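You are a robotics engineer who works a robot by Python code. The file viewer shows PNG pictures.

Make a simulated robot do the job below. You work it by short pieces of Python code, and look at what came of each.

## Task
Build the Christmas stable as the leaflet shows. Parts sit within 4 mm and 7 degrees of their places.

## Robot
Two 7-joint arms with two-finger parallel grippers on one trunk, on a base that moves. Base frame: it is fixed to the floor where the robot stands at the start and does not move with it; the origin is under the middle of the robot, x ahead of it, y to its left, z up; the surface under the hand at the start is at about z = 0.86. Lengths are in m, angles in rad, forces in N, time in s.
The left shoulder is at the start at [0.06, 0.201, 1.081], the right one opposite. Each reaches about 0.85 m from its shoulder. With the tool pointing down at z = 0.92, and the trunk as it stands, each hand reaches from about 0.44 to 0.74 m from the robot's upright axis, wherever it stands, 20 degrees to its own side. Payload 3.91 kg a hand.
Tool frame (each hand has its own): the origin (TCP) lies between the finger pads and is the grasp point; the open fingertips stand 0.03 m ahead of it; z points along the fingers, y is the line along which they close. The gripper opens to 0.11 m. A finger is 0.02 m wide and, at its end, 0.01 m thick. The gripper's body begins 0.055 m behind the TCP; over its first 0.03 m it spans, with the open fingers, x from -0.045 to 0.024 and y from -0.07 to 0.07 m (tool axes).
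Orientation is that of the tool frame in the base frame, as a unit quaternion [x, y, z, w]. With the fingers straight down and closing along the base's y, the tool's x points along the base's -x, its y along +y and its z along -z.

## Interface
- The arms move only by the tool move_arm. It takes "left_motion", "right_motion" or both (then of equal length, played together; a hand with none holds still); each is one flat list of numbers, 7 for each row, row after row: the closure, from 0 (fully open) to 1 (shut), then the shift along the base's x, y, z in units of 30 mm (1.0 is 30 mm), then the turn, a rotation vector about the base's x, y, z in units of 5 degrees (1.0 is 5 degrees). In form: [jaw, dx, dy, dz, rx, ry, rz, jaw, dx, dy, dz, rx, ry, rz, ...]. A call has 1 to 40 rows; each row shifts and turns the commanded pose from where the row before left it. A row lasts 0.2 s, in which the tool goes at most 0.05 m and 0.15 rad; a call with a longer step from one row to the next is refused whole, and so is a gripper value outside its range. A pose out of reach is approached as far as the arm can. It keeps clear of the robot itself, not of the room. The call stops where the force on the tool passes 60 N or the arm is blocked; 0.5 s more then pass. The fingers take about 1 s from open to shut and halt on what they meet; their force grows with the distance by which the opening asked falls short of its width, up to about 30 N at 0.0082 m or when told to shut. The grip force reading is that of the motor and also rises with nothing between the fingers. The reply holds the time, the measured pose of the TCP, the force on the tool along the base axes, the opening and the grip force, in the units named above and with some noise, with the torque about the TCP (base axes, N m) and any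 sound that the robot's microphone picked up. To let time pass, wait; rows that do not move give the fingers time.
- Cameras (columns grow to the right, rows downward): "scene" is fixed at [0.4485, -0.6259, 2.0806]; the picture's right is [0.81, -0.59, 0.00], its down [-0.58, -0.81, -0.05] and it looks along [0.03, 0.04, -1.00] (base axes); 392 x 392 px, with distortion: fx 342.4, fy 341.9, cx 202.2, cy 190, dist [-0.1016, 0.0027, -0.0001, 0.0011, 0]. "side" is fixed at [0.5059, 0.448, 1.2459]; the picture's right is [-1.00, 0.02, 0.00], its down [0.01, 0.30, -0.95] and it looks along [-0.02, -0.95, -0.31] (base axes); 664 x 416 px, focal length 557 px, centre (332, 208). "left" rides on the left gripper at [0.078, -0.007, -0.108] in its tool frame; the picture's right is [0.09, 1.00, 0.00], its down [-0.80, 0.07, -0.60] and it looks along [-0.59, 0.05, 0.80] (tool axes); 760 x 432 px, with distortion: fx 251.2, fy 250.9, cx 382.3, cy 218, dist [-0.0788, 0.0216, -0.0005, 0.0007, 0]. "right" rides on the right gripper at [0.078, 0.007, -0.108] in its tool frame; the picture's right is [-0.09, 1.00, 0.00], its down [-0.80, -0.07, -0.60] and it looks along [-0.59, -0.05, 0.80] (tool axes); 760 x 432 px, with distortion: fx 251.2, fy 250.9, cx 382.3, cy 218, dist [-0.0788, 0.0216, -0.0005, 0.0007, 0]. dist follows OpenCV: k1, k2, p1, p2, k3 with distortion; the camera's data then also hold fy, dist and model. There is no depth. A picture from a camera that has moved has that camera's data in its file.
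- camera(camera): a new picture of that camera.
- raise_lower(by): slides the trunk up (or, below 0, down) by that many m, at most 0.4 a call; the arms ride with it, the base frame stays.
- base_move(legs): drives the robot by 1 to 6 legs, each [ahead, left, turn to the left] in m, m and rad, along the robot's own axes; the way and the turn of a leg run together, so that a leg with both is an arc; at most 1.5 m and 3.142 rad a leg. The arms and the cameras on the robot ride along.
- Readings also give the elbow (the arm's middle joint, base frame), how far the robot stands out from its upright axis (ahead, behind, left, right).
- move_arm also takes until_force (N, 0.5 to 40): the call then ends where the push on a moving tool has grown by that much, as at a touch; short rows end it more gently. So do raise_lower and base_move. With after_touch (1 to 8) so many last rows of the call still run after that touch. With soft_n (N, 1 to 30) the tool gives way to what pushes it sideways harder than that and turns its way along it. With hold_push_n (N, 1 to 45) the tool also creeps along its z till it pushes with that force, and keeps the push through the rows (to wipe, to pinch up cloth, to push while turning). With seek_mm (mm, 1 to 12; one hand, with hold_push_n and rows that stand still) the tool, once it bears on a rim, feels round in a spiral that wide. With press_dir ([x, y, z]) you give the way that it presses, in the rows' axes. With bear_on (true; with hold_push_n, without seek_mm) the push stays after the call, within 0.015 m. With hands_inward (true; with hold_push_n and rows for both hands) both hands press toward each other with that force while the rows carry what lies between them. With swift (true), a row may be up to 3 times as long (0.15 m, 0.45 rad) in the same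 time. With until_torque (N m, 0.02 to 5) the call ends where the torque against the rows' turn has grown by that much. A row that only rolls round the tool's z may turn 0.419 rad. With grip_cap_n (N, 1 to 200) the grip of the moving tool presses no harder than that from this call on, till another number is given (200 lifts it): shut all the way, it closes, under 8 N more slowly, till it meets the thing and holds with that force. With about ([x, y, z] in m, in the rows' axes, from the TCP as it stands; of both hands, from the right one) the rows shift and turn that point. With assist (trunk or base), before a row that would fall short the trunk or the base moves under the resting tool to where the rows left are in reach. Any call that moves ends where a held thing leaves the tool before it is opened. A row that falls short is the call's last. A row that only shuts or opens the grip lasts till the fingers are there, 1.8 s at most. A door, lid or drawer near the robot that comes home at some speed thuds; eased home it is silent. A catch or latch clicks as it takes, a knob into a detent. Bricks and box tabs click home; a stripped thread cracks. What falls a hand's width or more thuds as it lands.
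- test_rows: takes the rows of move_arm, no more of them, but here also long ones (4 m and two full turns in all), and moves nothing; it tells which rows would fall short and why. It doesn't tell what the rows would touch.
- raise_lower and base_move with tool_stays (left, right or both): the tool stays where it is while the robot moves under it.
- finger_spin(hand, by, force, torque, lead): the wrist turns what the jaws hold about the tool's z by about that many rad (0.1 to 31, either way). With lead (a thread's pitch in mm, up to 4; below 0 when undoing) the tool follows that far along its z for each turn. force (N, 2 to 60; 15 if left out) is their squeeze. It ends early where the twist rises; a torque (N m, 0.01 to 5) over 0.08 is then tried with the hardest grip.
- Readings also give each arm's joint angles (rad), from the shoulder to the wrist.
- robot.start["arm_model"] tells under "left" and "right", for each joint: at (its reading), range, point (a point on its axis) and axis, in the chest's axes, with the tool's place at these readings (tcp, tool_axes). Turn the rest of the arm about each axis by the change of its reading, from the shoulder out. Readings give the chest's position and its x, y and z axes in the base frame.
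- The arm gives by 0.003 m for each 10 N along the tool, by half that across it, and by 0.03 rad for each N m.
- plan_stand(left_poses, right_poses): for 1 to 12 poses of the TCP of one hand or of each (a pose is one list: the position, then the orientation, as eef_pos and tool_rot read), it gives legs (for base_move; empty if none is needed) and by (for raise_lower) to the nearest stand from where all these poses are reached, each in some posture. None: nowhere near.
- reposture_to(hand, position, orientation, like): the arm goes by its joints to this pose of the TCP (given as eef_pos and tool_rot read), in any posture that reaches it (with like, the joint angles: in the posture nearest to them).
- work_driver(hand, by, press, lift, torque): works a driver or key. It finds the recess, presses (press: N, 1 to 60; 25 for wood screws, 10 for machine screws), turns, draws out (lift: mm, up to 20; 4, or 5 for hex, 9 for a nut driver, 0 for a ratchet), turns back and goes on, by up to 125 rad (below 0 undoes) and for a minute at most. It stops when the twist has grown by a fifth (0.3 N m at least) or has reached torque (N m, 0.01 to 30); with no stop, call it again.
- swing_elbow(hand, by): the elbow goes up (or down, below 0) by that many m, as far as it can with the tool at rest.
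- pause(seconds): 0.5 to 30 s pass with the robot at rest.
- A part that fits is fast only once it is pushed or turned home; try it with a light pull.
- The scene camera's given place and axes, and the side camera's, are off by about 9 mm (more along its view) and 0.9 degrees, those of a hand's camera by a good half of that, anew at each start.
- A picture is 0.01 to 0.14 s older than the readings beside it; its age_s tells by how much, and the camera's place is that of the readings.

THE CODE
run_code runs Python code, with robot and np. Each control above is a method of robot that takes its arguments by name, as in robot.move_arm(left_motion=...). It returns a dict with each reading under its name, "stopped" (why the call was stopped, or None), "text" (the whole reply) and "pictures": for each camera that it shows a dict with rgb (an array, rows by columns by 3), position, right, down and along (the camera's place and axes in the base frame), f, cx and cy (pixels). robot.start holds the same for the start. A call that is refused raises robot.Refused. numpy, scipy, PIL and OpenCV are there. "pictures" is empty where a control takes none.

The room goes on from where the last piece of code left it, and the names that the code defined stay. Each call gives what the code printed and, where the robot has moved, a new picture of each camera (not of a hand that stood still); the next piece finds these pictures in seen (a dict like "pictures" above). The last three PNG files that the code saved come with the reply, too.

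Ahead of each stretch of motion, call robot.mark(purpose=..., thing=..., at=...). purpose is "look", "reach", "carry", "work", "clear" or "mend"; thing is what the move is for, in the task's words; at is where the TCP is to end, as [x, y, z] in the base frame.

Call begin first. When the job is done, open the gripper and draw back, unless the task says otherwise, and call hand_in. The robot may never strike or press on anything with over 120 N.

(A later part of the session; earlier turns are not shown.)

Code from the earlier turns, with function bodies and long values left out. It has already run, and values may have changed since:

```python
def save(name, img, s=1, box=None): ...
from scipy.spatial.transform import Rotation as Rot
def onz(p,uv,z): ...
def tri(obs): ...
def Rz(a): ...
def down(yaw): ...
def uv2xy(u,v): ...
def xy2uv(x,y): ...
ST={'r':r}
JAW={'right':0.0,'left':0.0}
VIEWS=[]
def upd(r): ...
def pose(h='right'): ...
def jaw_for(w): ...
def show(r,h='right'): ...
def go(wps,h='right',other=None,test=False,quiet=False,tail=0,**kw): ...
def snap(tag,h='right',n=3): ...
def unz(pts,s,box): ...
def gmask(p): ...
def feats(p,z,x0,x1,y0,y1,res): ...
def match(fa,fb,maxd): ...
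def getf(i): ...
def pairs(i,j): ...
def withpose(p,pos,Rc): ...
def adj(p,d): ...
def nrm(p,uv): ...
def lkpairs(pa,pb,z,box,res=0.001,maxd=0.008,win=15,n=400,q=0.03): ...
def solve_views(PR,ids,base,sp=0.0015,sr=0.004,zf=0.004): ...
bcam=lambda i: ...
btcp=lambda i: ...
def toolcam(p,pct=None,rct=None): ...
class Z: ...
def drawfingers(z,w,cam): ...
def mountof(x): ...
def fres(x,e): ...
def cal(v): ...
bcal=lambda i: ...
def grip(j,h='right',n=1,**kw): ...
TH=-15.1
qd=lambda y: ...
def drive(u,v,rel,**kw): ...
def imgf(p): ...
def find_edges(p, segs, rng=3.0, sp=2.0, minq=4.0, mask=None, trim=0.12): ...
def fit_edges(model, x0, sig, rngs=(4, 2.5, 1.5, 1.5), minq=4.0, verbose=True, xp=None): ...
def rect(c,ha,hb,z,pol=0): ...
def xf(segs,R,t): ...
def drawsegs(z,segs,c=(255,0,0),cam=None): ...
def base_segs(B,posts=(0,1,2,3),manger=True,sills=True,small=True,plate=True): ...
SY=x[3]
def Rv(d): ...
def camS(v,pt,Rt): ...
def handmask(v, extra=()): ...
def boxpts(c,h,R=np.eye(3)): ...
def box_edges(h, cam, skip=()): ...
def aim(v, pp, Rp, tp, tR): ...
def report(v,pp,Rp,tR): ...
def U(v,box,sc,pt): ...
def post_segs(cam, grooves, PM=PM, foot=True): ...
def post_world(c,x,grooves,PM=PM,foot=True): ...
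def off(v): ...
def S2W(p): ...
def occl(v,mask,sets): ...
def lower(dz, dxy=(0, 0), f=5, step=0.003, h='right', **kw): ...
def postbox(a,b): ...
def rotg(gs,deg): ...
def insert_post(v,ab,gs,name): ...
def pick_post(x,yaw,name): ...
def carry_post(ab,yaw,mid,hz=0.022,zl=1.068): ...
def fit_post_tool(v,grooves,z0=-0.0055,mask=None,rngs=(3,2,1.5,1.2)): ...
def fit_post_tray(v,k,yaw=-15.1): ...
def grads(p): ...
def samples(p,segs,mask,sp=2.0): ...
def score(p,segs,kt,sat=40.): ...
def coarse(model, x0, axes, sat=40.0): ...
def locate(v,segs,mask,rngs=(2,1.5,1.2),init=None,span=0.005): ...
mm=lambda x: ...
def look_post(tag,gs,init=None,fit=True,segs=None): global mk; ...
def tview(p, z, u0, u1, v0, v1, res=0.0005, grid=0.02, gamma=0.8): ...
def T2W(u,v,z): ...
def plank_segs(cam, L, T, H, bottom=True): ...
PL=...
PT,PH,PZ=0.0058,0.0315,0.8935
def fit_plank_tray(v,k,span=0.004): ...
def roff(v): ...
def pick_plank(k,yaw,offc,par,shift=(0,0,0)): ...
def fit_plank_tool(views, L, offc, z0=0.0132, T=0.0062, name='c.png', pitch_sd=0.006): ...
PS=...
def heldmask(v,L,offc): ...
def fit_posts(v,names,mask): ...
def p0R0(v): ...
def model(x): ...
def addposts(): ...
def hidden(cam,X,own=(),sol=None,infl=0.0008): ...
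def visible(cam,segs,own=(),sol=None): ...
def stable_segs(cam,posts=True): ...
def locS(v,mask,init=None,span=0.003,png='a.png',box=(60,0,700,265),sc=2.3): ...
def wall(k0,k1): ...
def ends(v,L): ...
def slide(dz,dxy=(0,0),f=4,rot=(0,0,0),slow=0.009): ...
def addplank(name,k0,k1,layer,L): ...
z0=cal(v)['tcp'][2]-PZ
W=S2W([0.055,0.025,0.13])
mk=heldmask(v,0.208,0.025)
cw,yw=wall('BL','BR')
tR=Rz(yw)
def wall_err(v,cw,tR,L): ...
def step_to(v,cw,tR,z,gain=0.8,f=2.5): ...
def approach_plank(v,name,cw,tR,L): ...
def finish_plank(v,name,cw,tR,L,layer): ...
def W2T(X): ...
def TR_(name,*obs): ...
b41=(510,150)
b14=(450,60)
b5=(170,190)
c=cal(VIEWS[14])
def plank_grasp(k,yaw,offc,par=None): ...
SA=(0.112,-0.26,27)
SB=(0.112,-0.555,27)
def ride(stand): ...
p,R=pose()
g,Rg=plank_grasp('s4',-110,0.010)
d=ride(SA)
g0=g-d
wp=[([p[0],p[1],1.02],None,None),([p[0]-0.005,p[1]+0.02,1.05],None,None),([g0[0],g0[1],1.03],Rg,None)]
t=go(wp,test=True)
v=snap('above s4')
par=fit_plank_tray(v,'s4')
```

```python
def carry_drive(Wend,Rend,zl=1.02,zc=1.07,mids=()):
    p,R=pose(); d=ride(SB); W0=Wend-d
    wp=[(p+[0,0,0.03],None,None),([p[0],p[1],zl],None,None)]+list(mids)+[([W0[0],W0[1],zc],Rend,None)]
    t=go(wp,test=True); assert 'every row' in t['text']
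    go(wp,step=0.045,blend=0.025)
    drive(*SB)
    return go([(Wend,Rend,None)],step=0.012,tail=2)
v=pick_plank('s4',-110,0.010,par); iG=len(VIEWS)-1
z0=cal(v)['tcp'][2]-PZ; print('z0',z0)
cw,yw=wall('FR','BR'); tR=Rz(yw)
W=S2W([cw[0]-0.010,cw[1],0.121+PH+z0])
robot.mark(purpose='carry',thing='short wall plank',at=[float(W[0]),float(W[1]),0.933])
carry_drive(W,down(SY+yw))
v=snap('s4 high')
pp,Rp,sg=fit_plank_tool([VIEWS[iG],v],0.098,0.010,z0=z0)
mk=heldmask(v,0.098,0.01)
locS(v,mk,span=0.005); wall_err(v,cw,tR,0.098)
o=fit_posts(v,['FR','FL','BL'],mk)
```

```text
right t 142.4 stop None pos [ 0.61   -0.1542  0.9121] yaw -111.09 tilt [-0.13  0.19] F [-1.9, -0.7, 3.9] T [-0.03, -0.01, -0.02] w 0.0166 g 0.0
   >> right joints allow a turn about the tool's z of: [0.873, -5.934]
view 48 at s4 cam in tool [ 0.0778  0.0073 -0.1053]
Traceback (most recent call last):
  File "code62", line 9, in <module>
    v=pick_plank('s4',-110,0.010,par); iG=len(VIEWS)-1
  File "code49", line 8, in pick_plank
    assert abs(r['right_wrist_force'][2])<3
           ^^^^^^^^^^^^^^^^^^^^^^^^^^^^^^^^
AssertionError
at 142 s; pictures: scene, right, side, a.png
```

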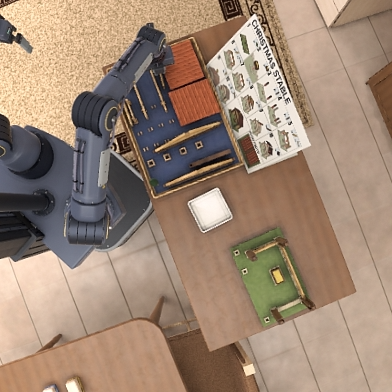

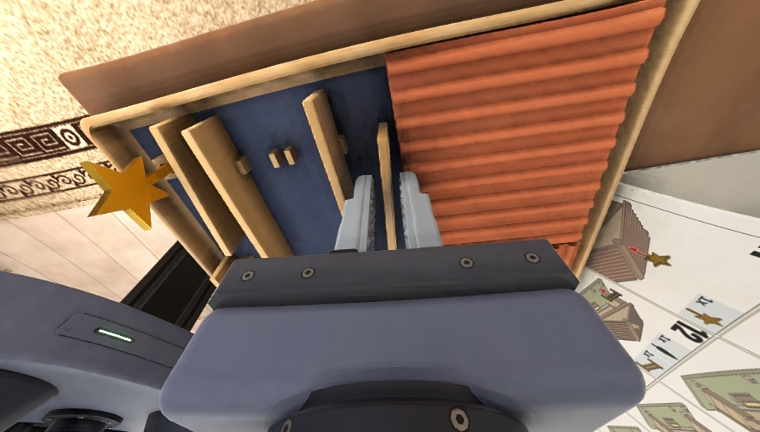

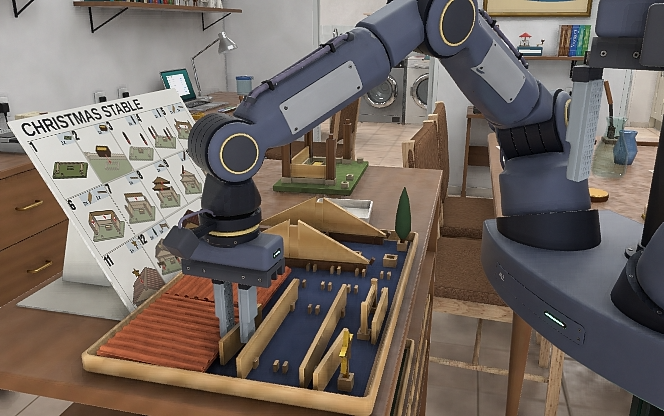

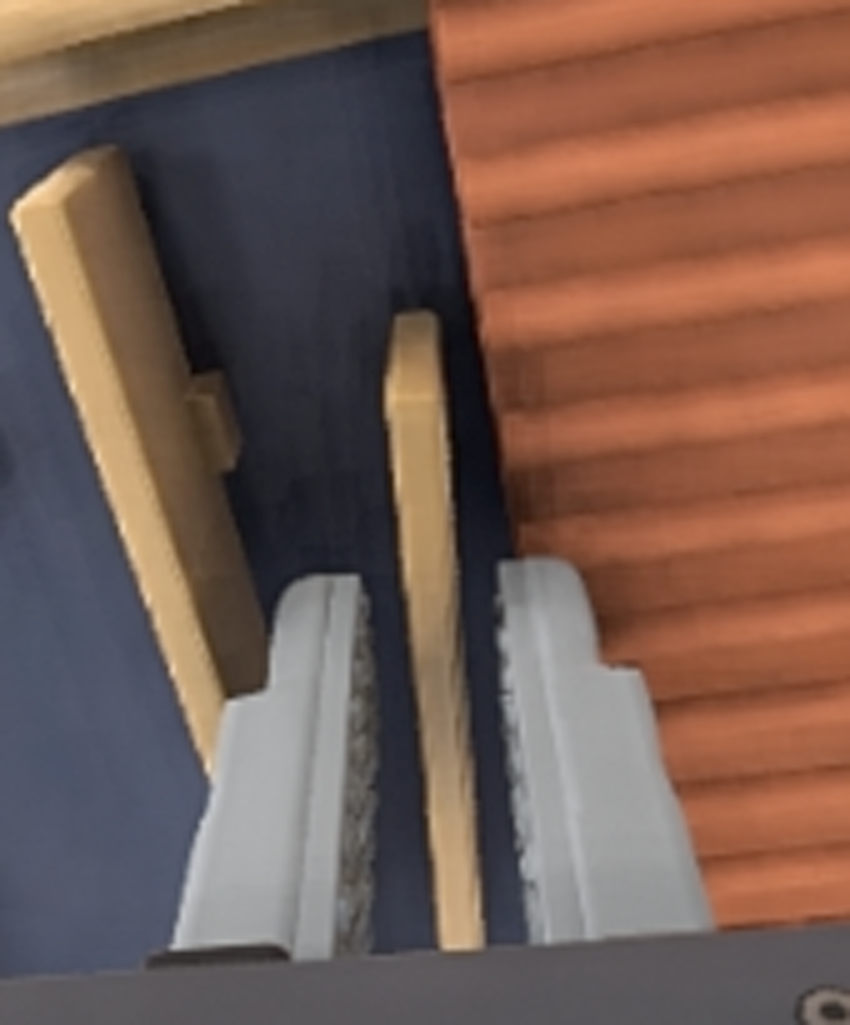

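```python
TIP=0.0335
r=upd(robot.move_arm(right_motion=[JAW['right'],0,0,0.0027/0.03,0,0,0])); show(r)
grip(1.0); v=snap('s4 gripped'); iG=len(VIEWS)-1
z0=cal(v)['tcp'][2]-PZ; print('z0',z0)
cw,yw=wall('FR','BR'); tR=Rz(yw)
W=S2W([cw[0]-0.010,cw[1],0.121+PH+z0])
robot.mark(purpose='carry',thing='short wall plank',at=[float(W[0]),float(W[1]),0.935])
carry_drive(W,down(SY+yw))
v=snap('s4 high')
pp,Rp,sg=fit_plank_tool([VIEWS[iG],v],0.098,0.010,z0=z0)
mk=heldmask(v,0.098,0.01)
locS(v,mk,span=0.005); wall_err(v,cw,tR,0.098)
o=fit_posts(v,['FR','FL','BL'],mk)
```

```text
right t 142.9 stop None pos [ 0.6117 -0.1525  0.9116] yaw -111.09 tilt [-0.06  0.09] F [0.7, -1.0, 0.6] T [-0.03, -0.05, -0.05] w 0.0168 g 0.2
   >> right joints allow a turn about the tool's z of: [0.873, -5.934]
right t 143.7 stop None pos [ 0.6113 -0.1528  0.9119] yaw -111.09 tilt [-0.13  0.19] F [0.12, -0.22, 0.55] T [0.0, 0.0, 0.02] w 0.0048 g 30.5
   >> right joints allow a turn about the tool's z of: [0.873, -5.934]
view 49 s4 gripped cam in tool [ 0.075   0.0063 -0.1093]
z0 0.019059737275327615
21 rows: every row is in reach
right t 148.0 stop None pos [ 0.5537 -0.7971  1.0706] yaw -13.09 tilt [ 0.21 -0.14] F [0.7, 0.5, 0.2] T [0.0, 0.01, -0.04] w 0.0048 g 30.0
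   >> right joints allow a turn about the tool's z of: [3.84, -2.793]
right t 150.3 stop None pos [ 0.475  -1.0871  1.0702] yaw -13.33 tilt [ 0.46 -0.05] F [-0.2, 0.6, 0.0] T [-0.01, 0.01, -0.03] w 0.0048 g 30.1
base [-0.0369, -0.5658, 0.202] uv [ 0.1118 -0.5559] rel 26.7 chest [-0.0349, -0.5674, 1.0811] 11.724582748345886 [0.446, 0.287, 0.417, 0.673]
right t 151.9 stop None pos [ 0.4781 -1.0819  1.0583] yaw -12.97 tilt [-0.19  0.37] F [0.25, 0.09, -0.01] T [-0.01, -0.01, 0.0] w 0.0048 g 30.2
   >> right joints allow a turn about the tool's z of: [3.84, -2.793]
view 50 s4 high cam in tool [ 0.0778  0.0063 -0.1078]
n 111 med 0.19 in 0.92
plank top mid [-10.066    0.1234  19.0863] rot [0.0908 0.0069 0.0067] T 5.9550362257353875 sd [0.2069 0.0506 0.5931] [0.2199 0.2502 0.0788]
n 763 med 0.22 in 0.93
tool in S [ -11.1371 -110.7247  172.4809] yaw -0.14 tilt [0.0997 0.1586] corr [-0.8 -0.3 -0. ] [ 0.33 -0.13 -0.06] sd [0.08 0.12 0.14]
  along -0.95  lateral near -0.42 far -0.76  z near 122.0 far 121.7  rot [ 0.01  0.17 -0.2 ]
FR [ -55.14 -110.36] yaw 0.7 tilt [ 0.15 -0.11] sd [0.07 0.09]
FL [-54.91 110.31] yaw 0.5 tilt [ 0.02 -0.12] sd [0.04 0.08]
BL [ 55.14 110.26] yaw -1.0 tilt [-0.01  0.03] sd [0.12 0.15]
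at 152 s; pictures: scene, right, left, side, c.png, a.png
```

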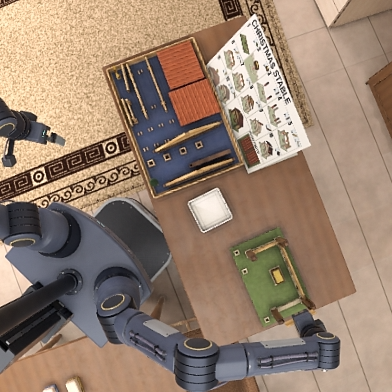

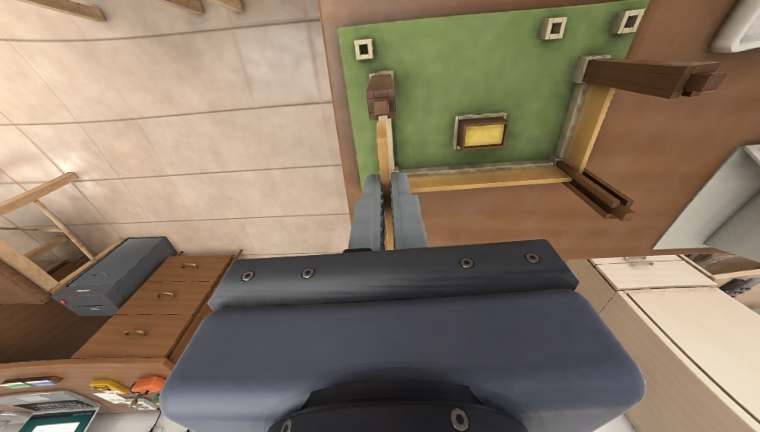

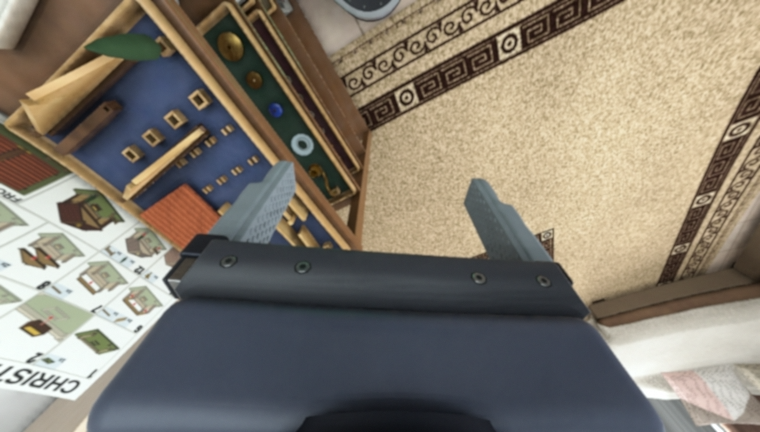

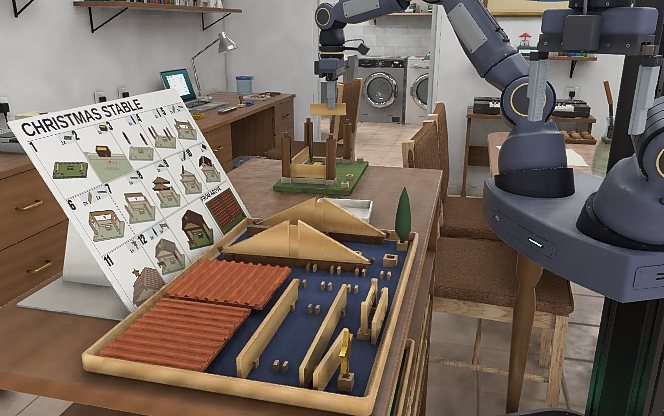

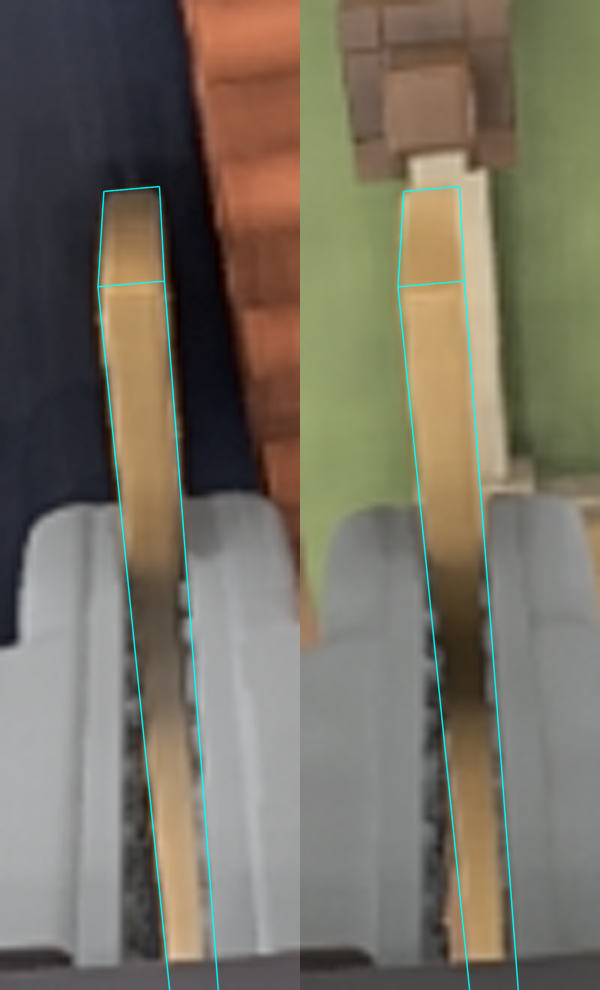

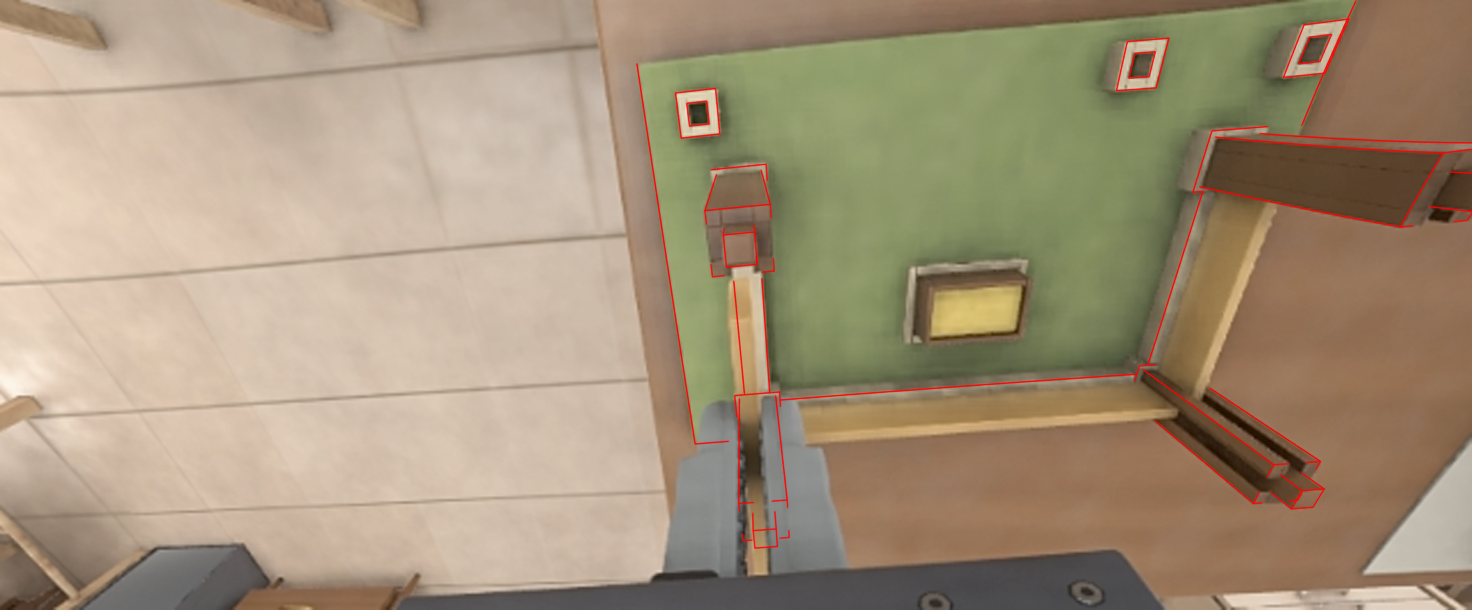

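```python
PS['FR'][1]=-0.1102
cw,yw=wall('FR','BR'); tR=Rz(yw)
v,ok=approach_plank(v,'s4',cw,tR,0.098); print(ok)
if ok: v=finish_plank(v,'s4',cw,tR,0.098,0)
```

```text
right t 153.0 stop None pos [ 0.4779 -1.0821  1.0488] yaw -12.86 tilt [-0.46  0.05] F [0.0, 0.4, 0.4] T [0.0, -0.01, 0.03] w 0.0048 g 29.9
   >> right joints allow a turn about the tool's z of: [3.84, -2.793]
view 51 s4 hover cam in tool [ 0.0791  0.0059 -0.1085]
n 798 med 0.23 in 0.89
tool in S [ -10.6246 -110.8921  162.4137] yaw -0.12 tilt [-0.0706 -0.2175] corr [ 0.5  0.1 -1. ] [ 0.46 -0.09 -0.06] sd [0.07 0.1  0.12]
  along -0.11  lateral near -0.60 far -1.06  z near 111.7 far 112.0  rot [-0.16 -0.21 -0.26]
right t 154.6 stop stopped in row 4 (right hand): the force on the tool changed by as much as was asked; the commanded pose now lies on the row's line, as far along as the tool got pos [ 0.4791 -1.0807  1.0376] yaw -12.29 tilt [-0.04 -0.34] F [0.0, 0.9, 0.5] T [0.0, -0.04, 0.0] w 0.0048 g 29.7
   >> right joints allow a turn about the tool's z of: [3.84, -2.793]
   >> stopped in row 4 (right hand): the force on the tool changed by as much as was asked; the commanded pose now lies on the row's line, as far along as the tool got
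view 52 s4 hover2 cam in tool [ 0.0772  0.0058 -0.1091]
n 761 med 0.22 in 0.88
tool in S [ -10.106  -110.1461  152.5312] yaw 0.39 tilt [ 0.3945 -0.3726] corr [-0.8 -0.8  0.1] [ 0.34  0.02 -0.08] sd [0.07 0.09 0.13]
  along 0.55  lateral near 0.20 far 0.63  z near 101.7 far 102.3  rot [ 0.3  -0.37  0.25]
False
at 155 s; pictures: scene, right, side, a.png, b.png
```

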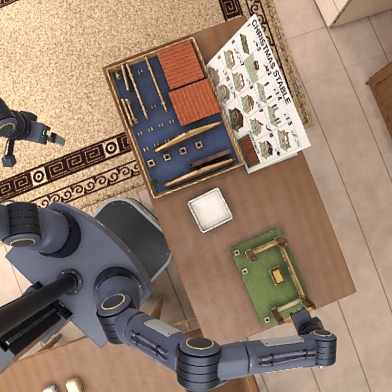

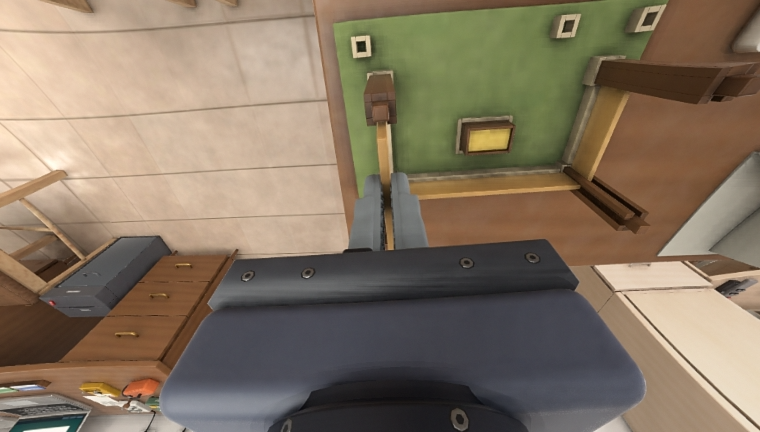

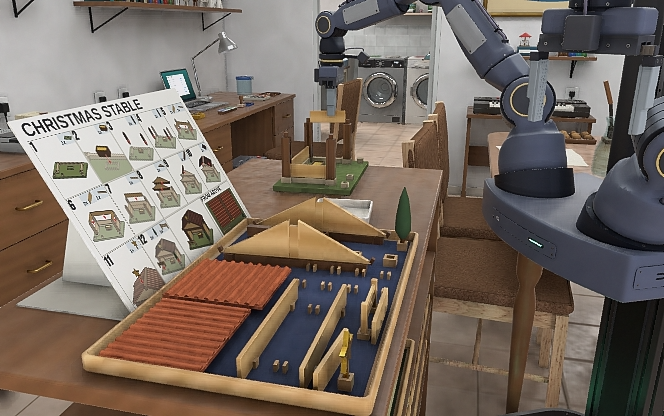

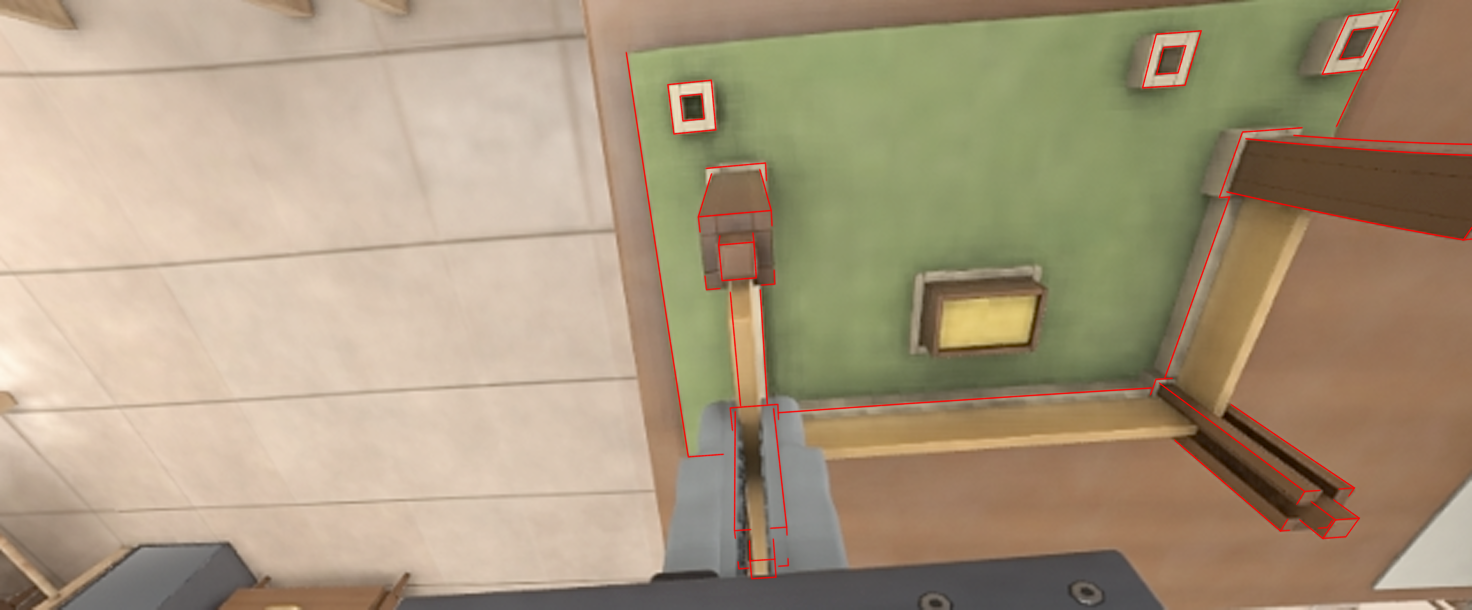

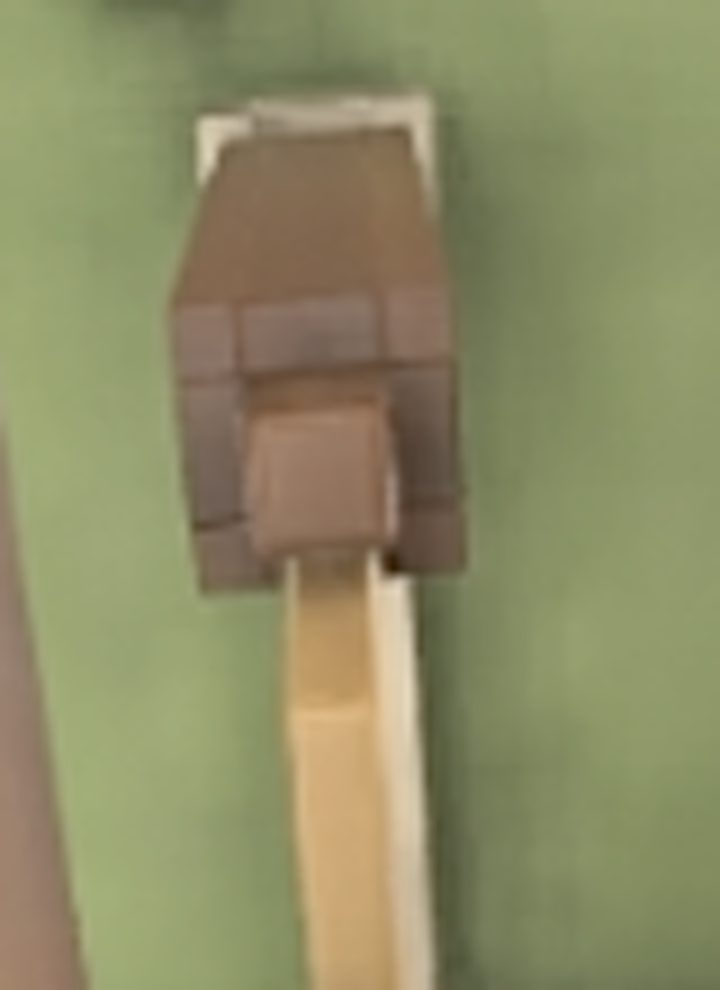

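```python
pp2,Rp2,sg2=fit_plank_tool([v],0.098,0.010,z0=z0,name='b.png'); print((pp2-pp)*1000,np.degrees(Rot.from_matrix(Rp2@Rp.T).as_rotvec()))
d=np.abs(VIEWS[-1]['rgb'].astype(int)-VIEWS[-3]['rgb'])[130:170,378:392].mean(); print(d)
if np.linalg.norm(pp2-pp)<0.0008: v=finish_plank(v,'s4',cw,tR,0.098,0)
```

```text
n 59 med 0.19 in 0.98
plank top mid [-10.6154   0.1496  19.0428] rot [ 0.3137  0.1475 -0.1885] T 5.730119710814445 sd [0.2195 0.0673 0.5938] [0.2441 0.2703 0.0983]
[-0.4725 -0.0964 -0.044 ] [ 0.2228  0.1407 -0.1952]
8.468452380952382
  along 0.55  lateral near 0.20 far 0.63  z near 101.7 far 102.3  rot [ 0.3  -0.37  0.25]
right t 160.1 stop stopped in row 25 (right hand): the force on the tool changed by as much as was asked; the commanded pose now lies on the row's line, as far along as the tool got pos [ 0.4776 -1.0817  0.9394] yaw -12.29 tilt [0. 0.] F [0.4, -0.2, 0.1] T [0.01, 0.02, -0.03] w 0.0048 g 29.9
   >> right joints allow a turn about the tool's z of: [4.014, -2.793]
   >> stopped in row 25 (right hand): the force on the tool changed by as much as was asked; the commanded pose now lies on the row's line, as far along as the tool got
sank 98.2 mm
view 53 s4 down cam in tool [ 0.0772  0.0064 -0.1098]
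n 479 med 0.25 in 0.87
tool in S [ -10.1105 -109.8189   53.5574] yaw 0.40 tilt [-0.0239  0.0272] corr [ 0.4  0.6 -1.1] [-0.02  0.15 -0.09] sd [0.04 0.03 0.1 ]
  along 0.19  lateral near 0.15 far 0.59  z near 3.0 far 2.9  rot [-0.11  0.03  0.26]
at 160 s; pictures: scene, right, side, b.png, a.png, c.png
```

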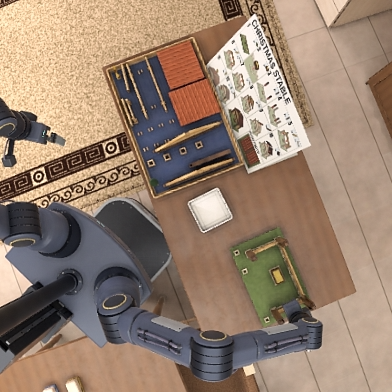

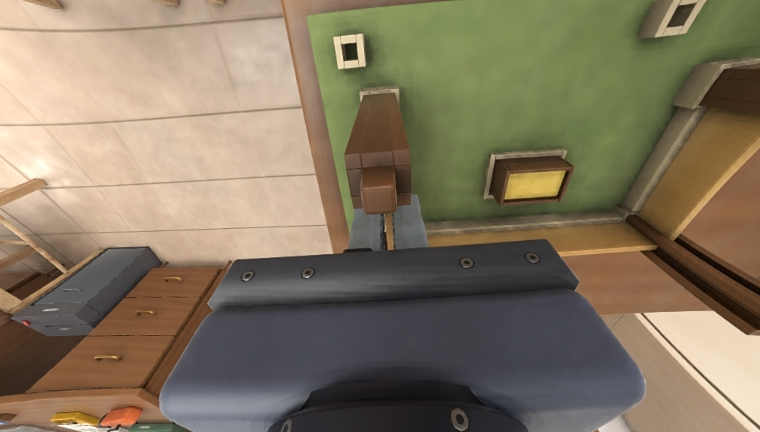

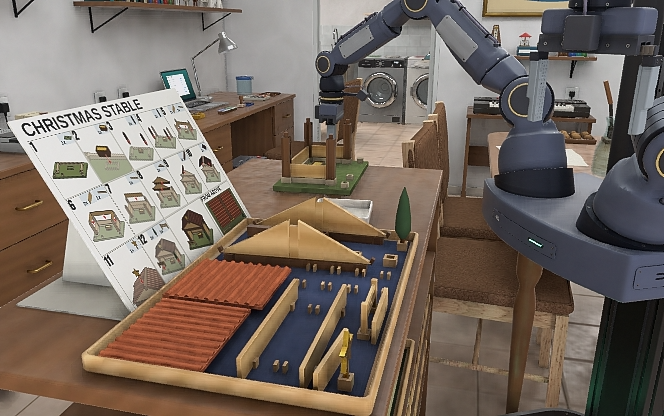

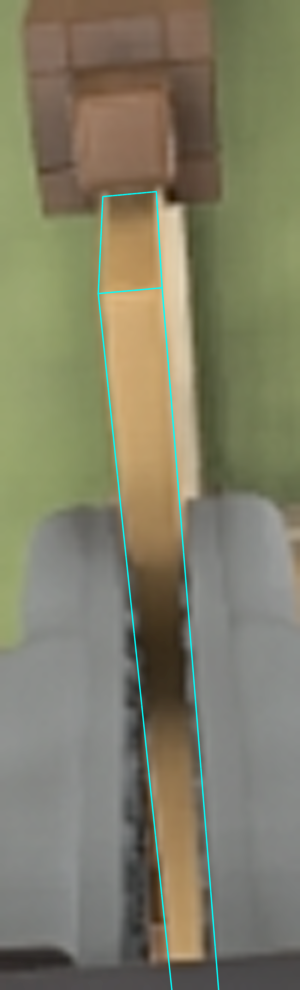

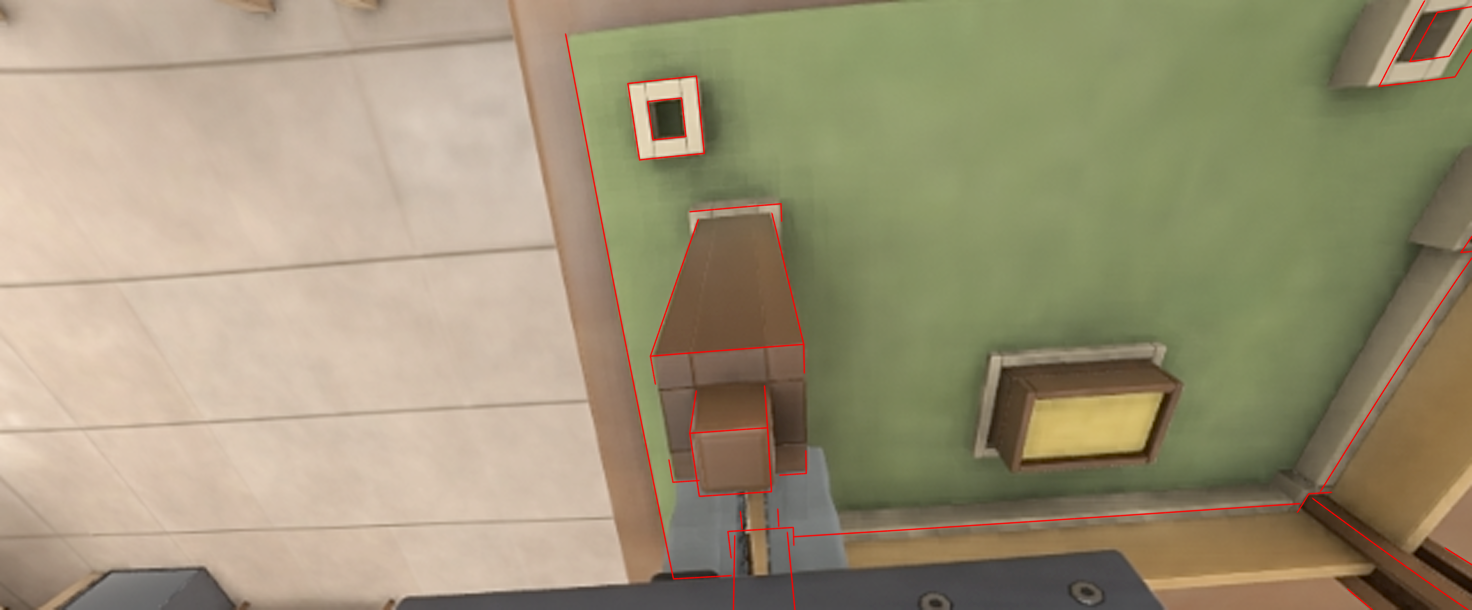

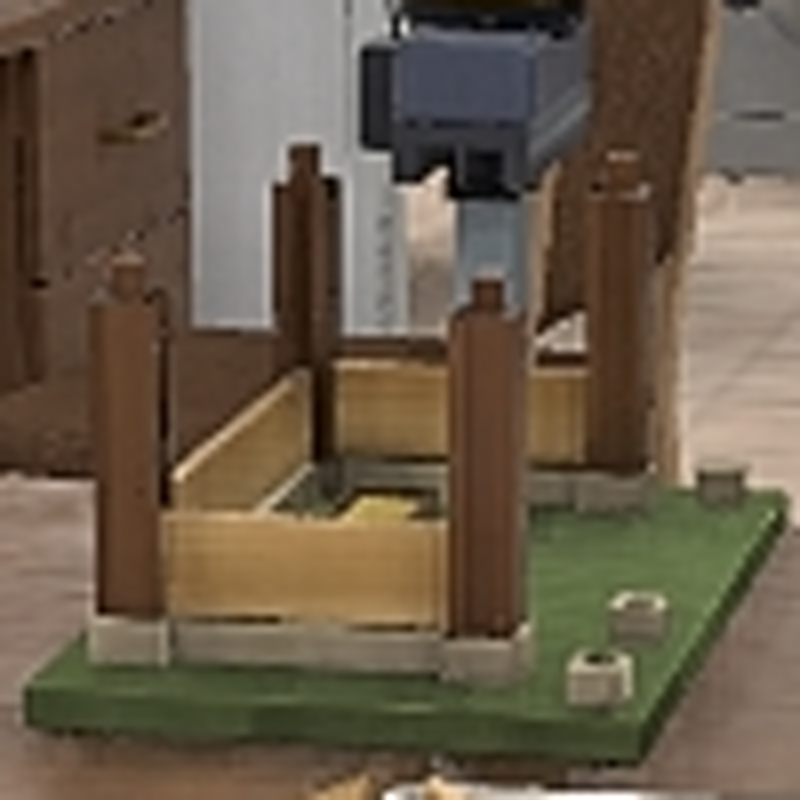

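```python
addplank('wr0','FR','BR',0,0.098)
def fetch(k,yaw,offc,name,prev,w=0.017,zh=0.957,zlift=1.02,zc=1.035):
    p,R=pose()
    robot.mark(purpose='clear',thing=prev,at=[float(p[0]),float(p[1]),1.05])
    grip(jaw_for(w))
    g,Rg=plank_grasp(k,yaw,offc); g0=g-ride(SA)
    wp=[([p[0],p[1],zlift],None,None),([p[0]-0.005,p[1]+0.02,max(zlift+0.02,1.055)],None,None),([g0[0],g0[1]-0.15,1.05],Rv(Rot.from_matrix(Rg@R.T).as_rotvec()*0.8)@R,None),([g0[0],g0[1],zc],Rg,None)]
    t=go(wp,test=True); assert 'every row' in t['text']
    robot.mark(purpose='reach',thing=name,at=[float(a) for a in g])
    go(wp,step=0.045,blend=0.02)
    drive(*SA)
    go([([g[0],g[1],zh],Rg,None)],step=0.035,tail=1)
    v=snap('above '+k)
    save('b.png',v['rgb'],2,(0,0,760,300))
    return v,fit_plank_tray(v,k)
v,par=fetch('l2',75,0.025,'long wall plank','short wall plank')
```

```text
right t 160.9 stop None pos [ 0.4775 -1.0822  0.941 ] yaw -12.29 tilt [ 0.1  -0.13] F [-0.03, -0.08, -0.1] T [-0.07, 0.04, -0.02] w 0.0168 g 0.1
   >> right joints allow a turn about the tool's z of: [4.014, -2.793]
20 rows: every row is in reach
right t 165.9 stop None pos [ 0.4197 -0.4762  1.0345] yaw 74.89 tilt [-0.02 -0.16] F [-0.3, 0.1, -0.4] T [0.01, 0.01, 0.02] w 0.0168 g 0.0
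   >> right joints allow a turn about the tool's z of: [4.363, -2.967]
right t 168.2 stop None pos [ 0.4948 -0.1912  1.0358] yaw 75.30 tilt [-0.09 -0.07] F [-0.4, 0.6, 0.2] T [-0.05, 0.05, 0.02] w 0.0168 g 0.1
base [0.0416, -0.2843, 0.212] uv [ 0.1142 -0.2636] rel 27.2 chest [0.0458, -0.2993, 1.0828] 12.18639311146607 [0.524, 0.287, 0.396, 0.311]
right t 170.2 stop None pos [ 0.4966 -0.1898  0.956 ] yaw 74.89 tilt [0. 0.] F [-0.1, -0.1, -0.4] T [0.0, 0.04, -0.03] w 0.0168 g 0.1
   >> right joints allow a turn about the tool's z of: [4.363, -3.142]
view 54 above l2 cam in tool [ 0.0788  0.0078 -0.1082]
n 66 med 0.35 in 0.98
l2 [ 0.5286 -0.0307 90.1692  0.8937] [0.0001 0.0001 0.0896 0.0005]
at 170 s; pictures: scene, right, left, side, b.png, a.png
```

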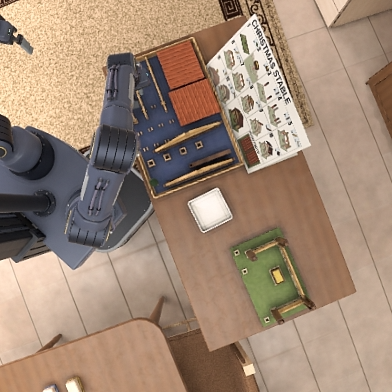

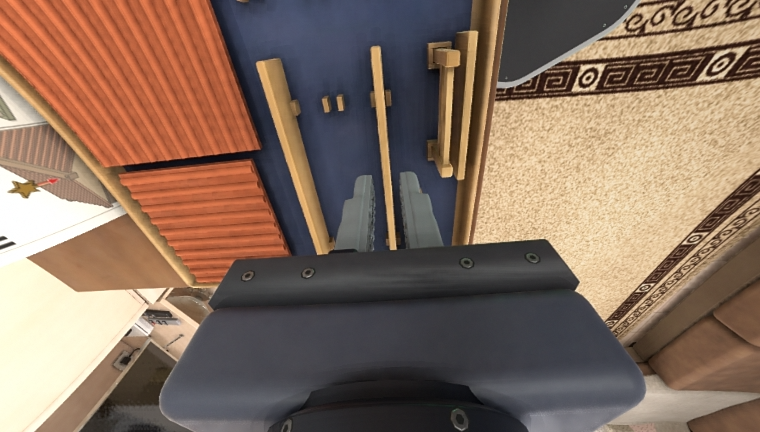

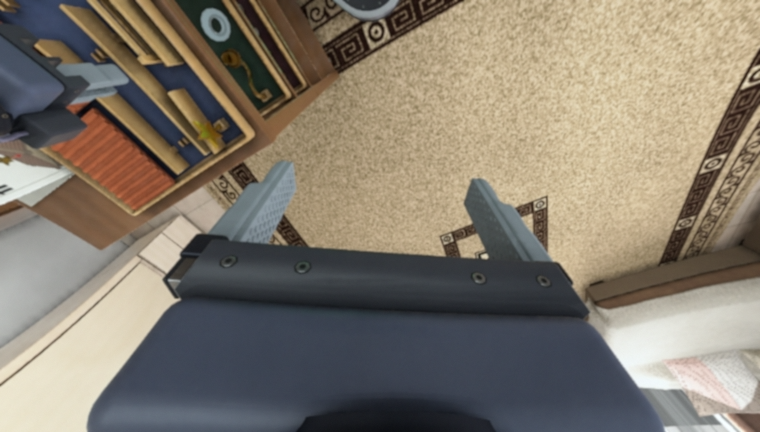

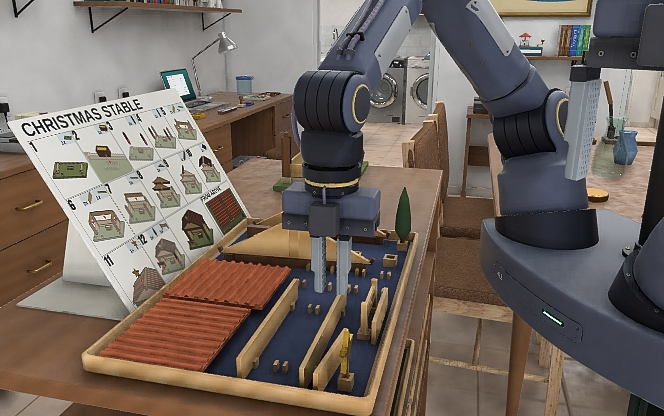

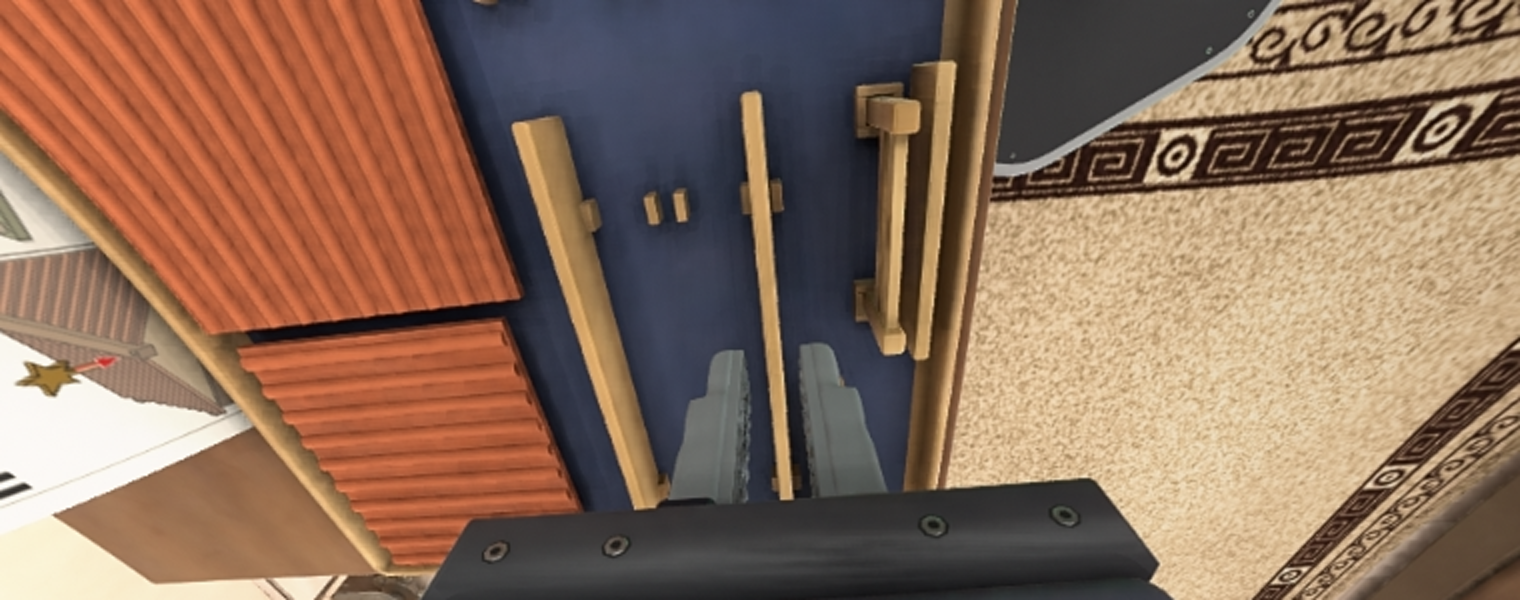

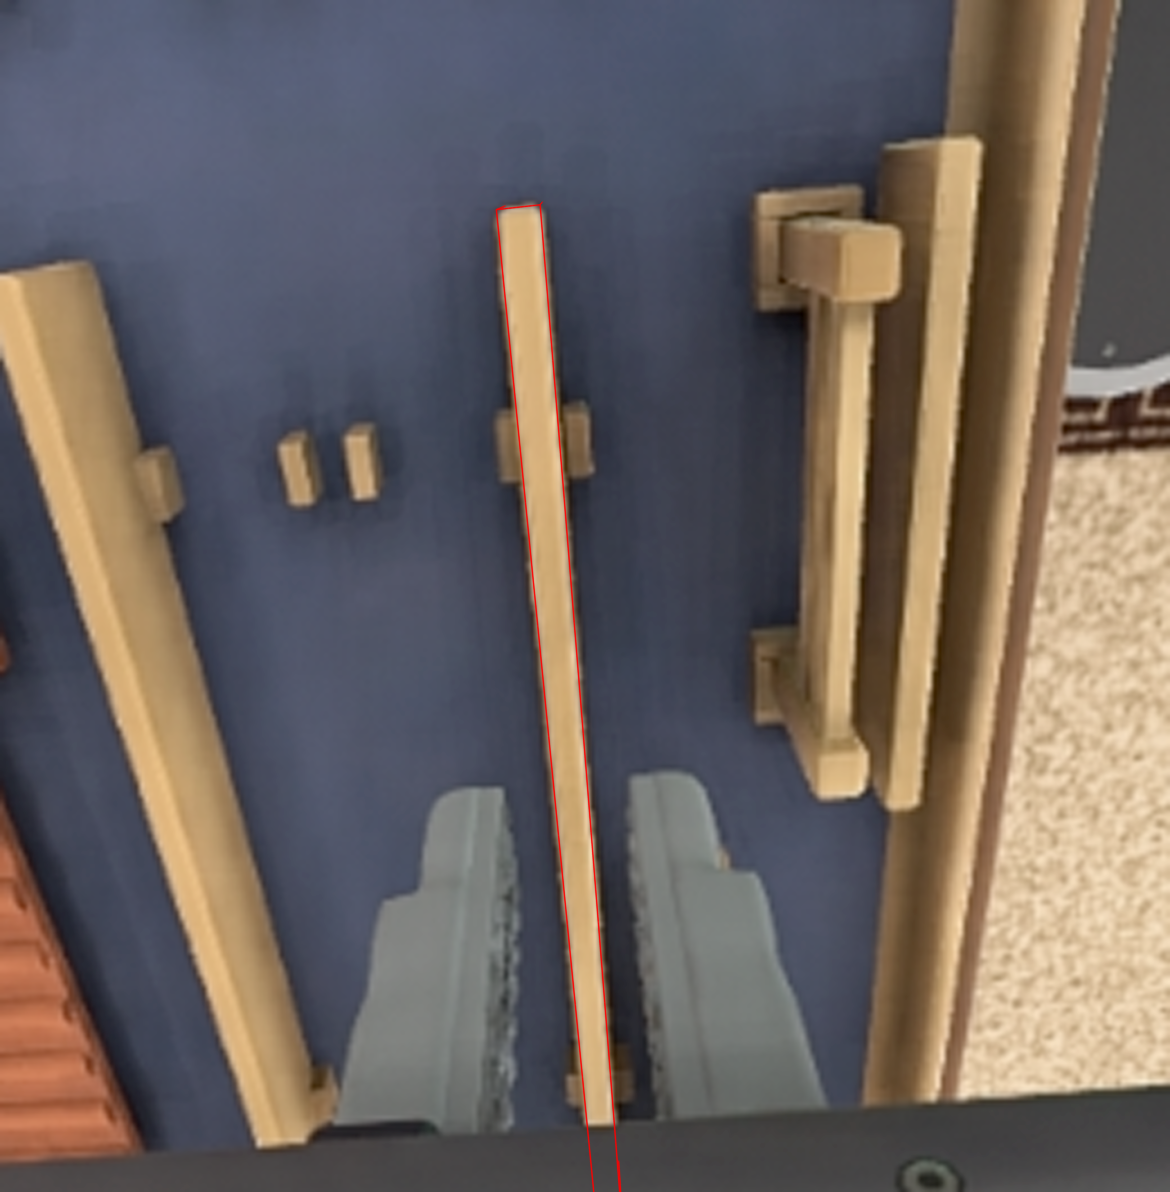

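```python
def take_to_wall(k,yaw,offc,par,k0,k1,name,layer,shift=(0,0,0)):
    global pp,Rp,sg,mk,cw,tR,z0
    L=par[3]
    v=pick_plank(k,yaw,offc,par,shift); iG=len(VIEWS)-1
    assert abs(v['w']-0.0049)<0.0008
    z0=cal(v)['tcp'][2]-PZ; print('z0',z0)
    cw,yw=wall(k0,k1); tR=Rz(yw)
    W=S2W(np.array([*cw,0.121+PH+z0])-tR[:,0]*offc)
    robot.mark(purpose='carry',thing=name,at=[float(W[0]),float(W[1]),0.934+0.032*layer])
    carry_drive(W,down(SY+yw))
    v=snap(k+' high')
    pp,Rp,sg=fit_plank_tool([VIEWS[iG],v],L,offc,z0=z0)
    mk=heldmask(v,L,offc)
    locS(v,mk,span=0.005); wall_err(v,cw,tR,L)
    return v
v=take_to_wall('l2',75,0.025,par,'BR','BL','long wall plank',1,shift=(0,0,-0.002))
o=fit_posts(v,['FR','BR'],mk)
```

```text
right t 171.8 stop None pos [ 0.4962 -0.1925  0.9051] yaw 74.89 tilt [-0.09 -0.07] F [-0.1, -0.1, 0.4] T [0.01, -0.03, -0.01] w 0.0168 g 0.0
   >> right joints allow a turn about the tool's z of: [4.363, -3.142]
view 55 at l2 cam in tool [ 0.0777  0.0081 -0.1085]
right t 172.6 stop None pos [ 0.4965 -0.1928  0.9054] yaw 75.21 tilt [0.09 0.07] F [0.25, 0.13, 0.07] T [0.02, 0.0, -0.01] w 0.0049 g 30.0
   >> right joints allow a turn about the tool's z of: [4.363, -3.142]
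view 56 l2 gripped cam in tool [ 0.0779  0.0074 -0.1099]
z0 0.012886173377431143
19 rows: every row is in reach
right t 176.5 stop None pos [ 0.6388 -0.7327  1.0712] yaw 76.93 tilt [-0.13 -0.39] F [-0.3, 0.0, -0.3] T [-0.01, 0.0, -0.03] w 0.0049 g 30.0
   >> right joints allow a turn about the tool's z of: [5.061, -1.396]
right t 179.1 stop None pos [ 0.5565 -1.015   1.0702] yaw 76.60 tilt [-0.04 -0.32] F [-0.2, 0.5, -0.7] T [-0.01, 0.05, 0.01] w 0.0049 g 30.1
base [-0.038, -0.5669, 0.205] uv [ 0.111  -0.5572] rel 26.8 chest [-0.0351, -0.5647, 1.0814] 11.829052415303163 [0.55, 0.287, 0.418, 0.657]
right t 181.1 stop None pos [ 0.5606 -1.0153  1.0524] yaw 77.09 tilt [-0.13 -0.39] F [-0.06, -0.02, -0.36] T [-0.02, -0.01, 0.01] w 0.0049 g 29.6
   >> right joints allow a turn about the tool's z of: [5.061, -1.396]
view 57 l2 high cam in tool [ 0.0781  0.0063 -0.1084]
n 88 med 0.18 in 0.82
plank top mid [-23.8876   0.2429  12.9054] rot [-0.0059 -0.4199  0.0181] T 6.1602740203433495 sd [0.0678 0.0807 0.5986] [0.2863 0.1955 0.0645]
n 407 med 0.20 in 0.94
tool in S [ 55.4213 -26.2933 166.8469] yaw 89.87 tilt [ 0.1856 -0.0768] corr [-0.1  0.6 -0.1] [0.16 0.35 0.01] sd [0.14 0.09 0.13]
  along -2.15  lateral near -0.32 far -0.66  z near 121.4 far 123.6  rot [ 0.61 -0.07 -0.1 ]
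FR [ -55.31 -110.33] yaw -0.0 tilt [0.13 0.24] sd [0.06 0.06]
BR [  55.17 -109.81] yaw -0.3 tilt [ 0.07 -0.1 ] sd [0.1  0.09]
at 181 s; pictures: scene, right, left, side, c.png, a.png
```

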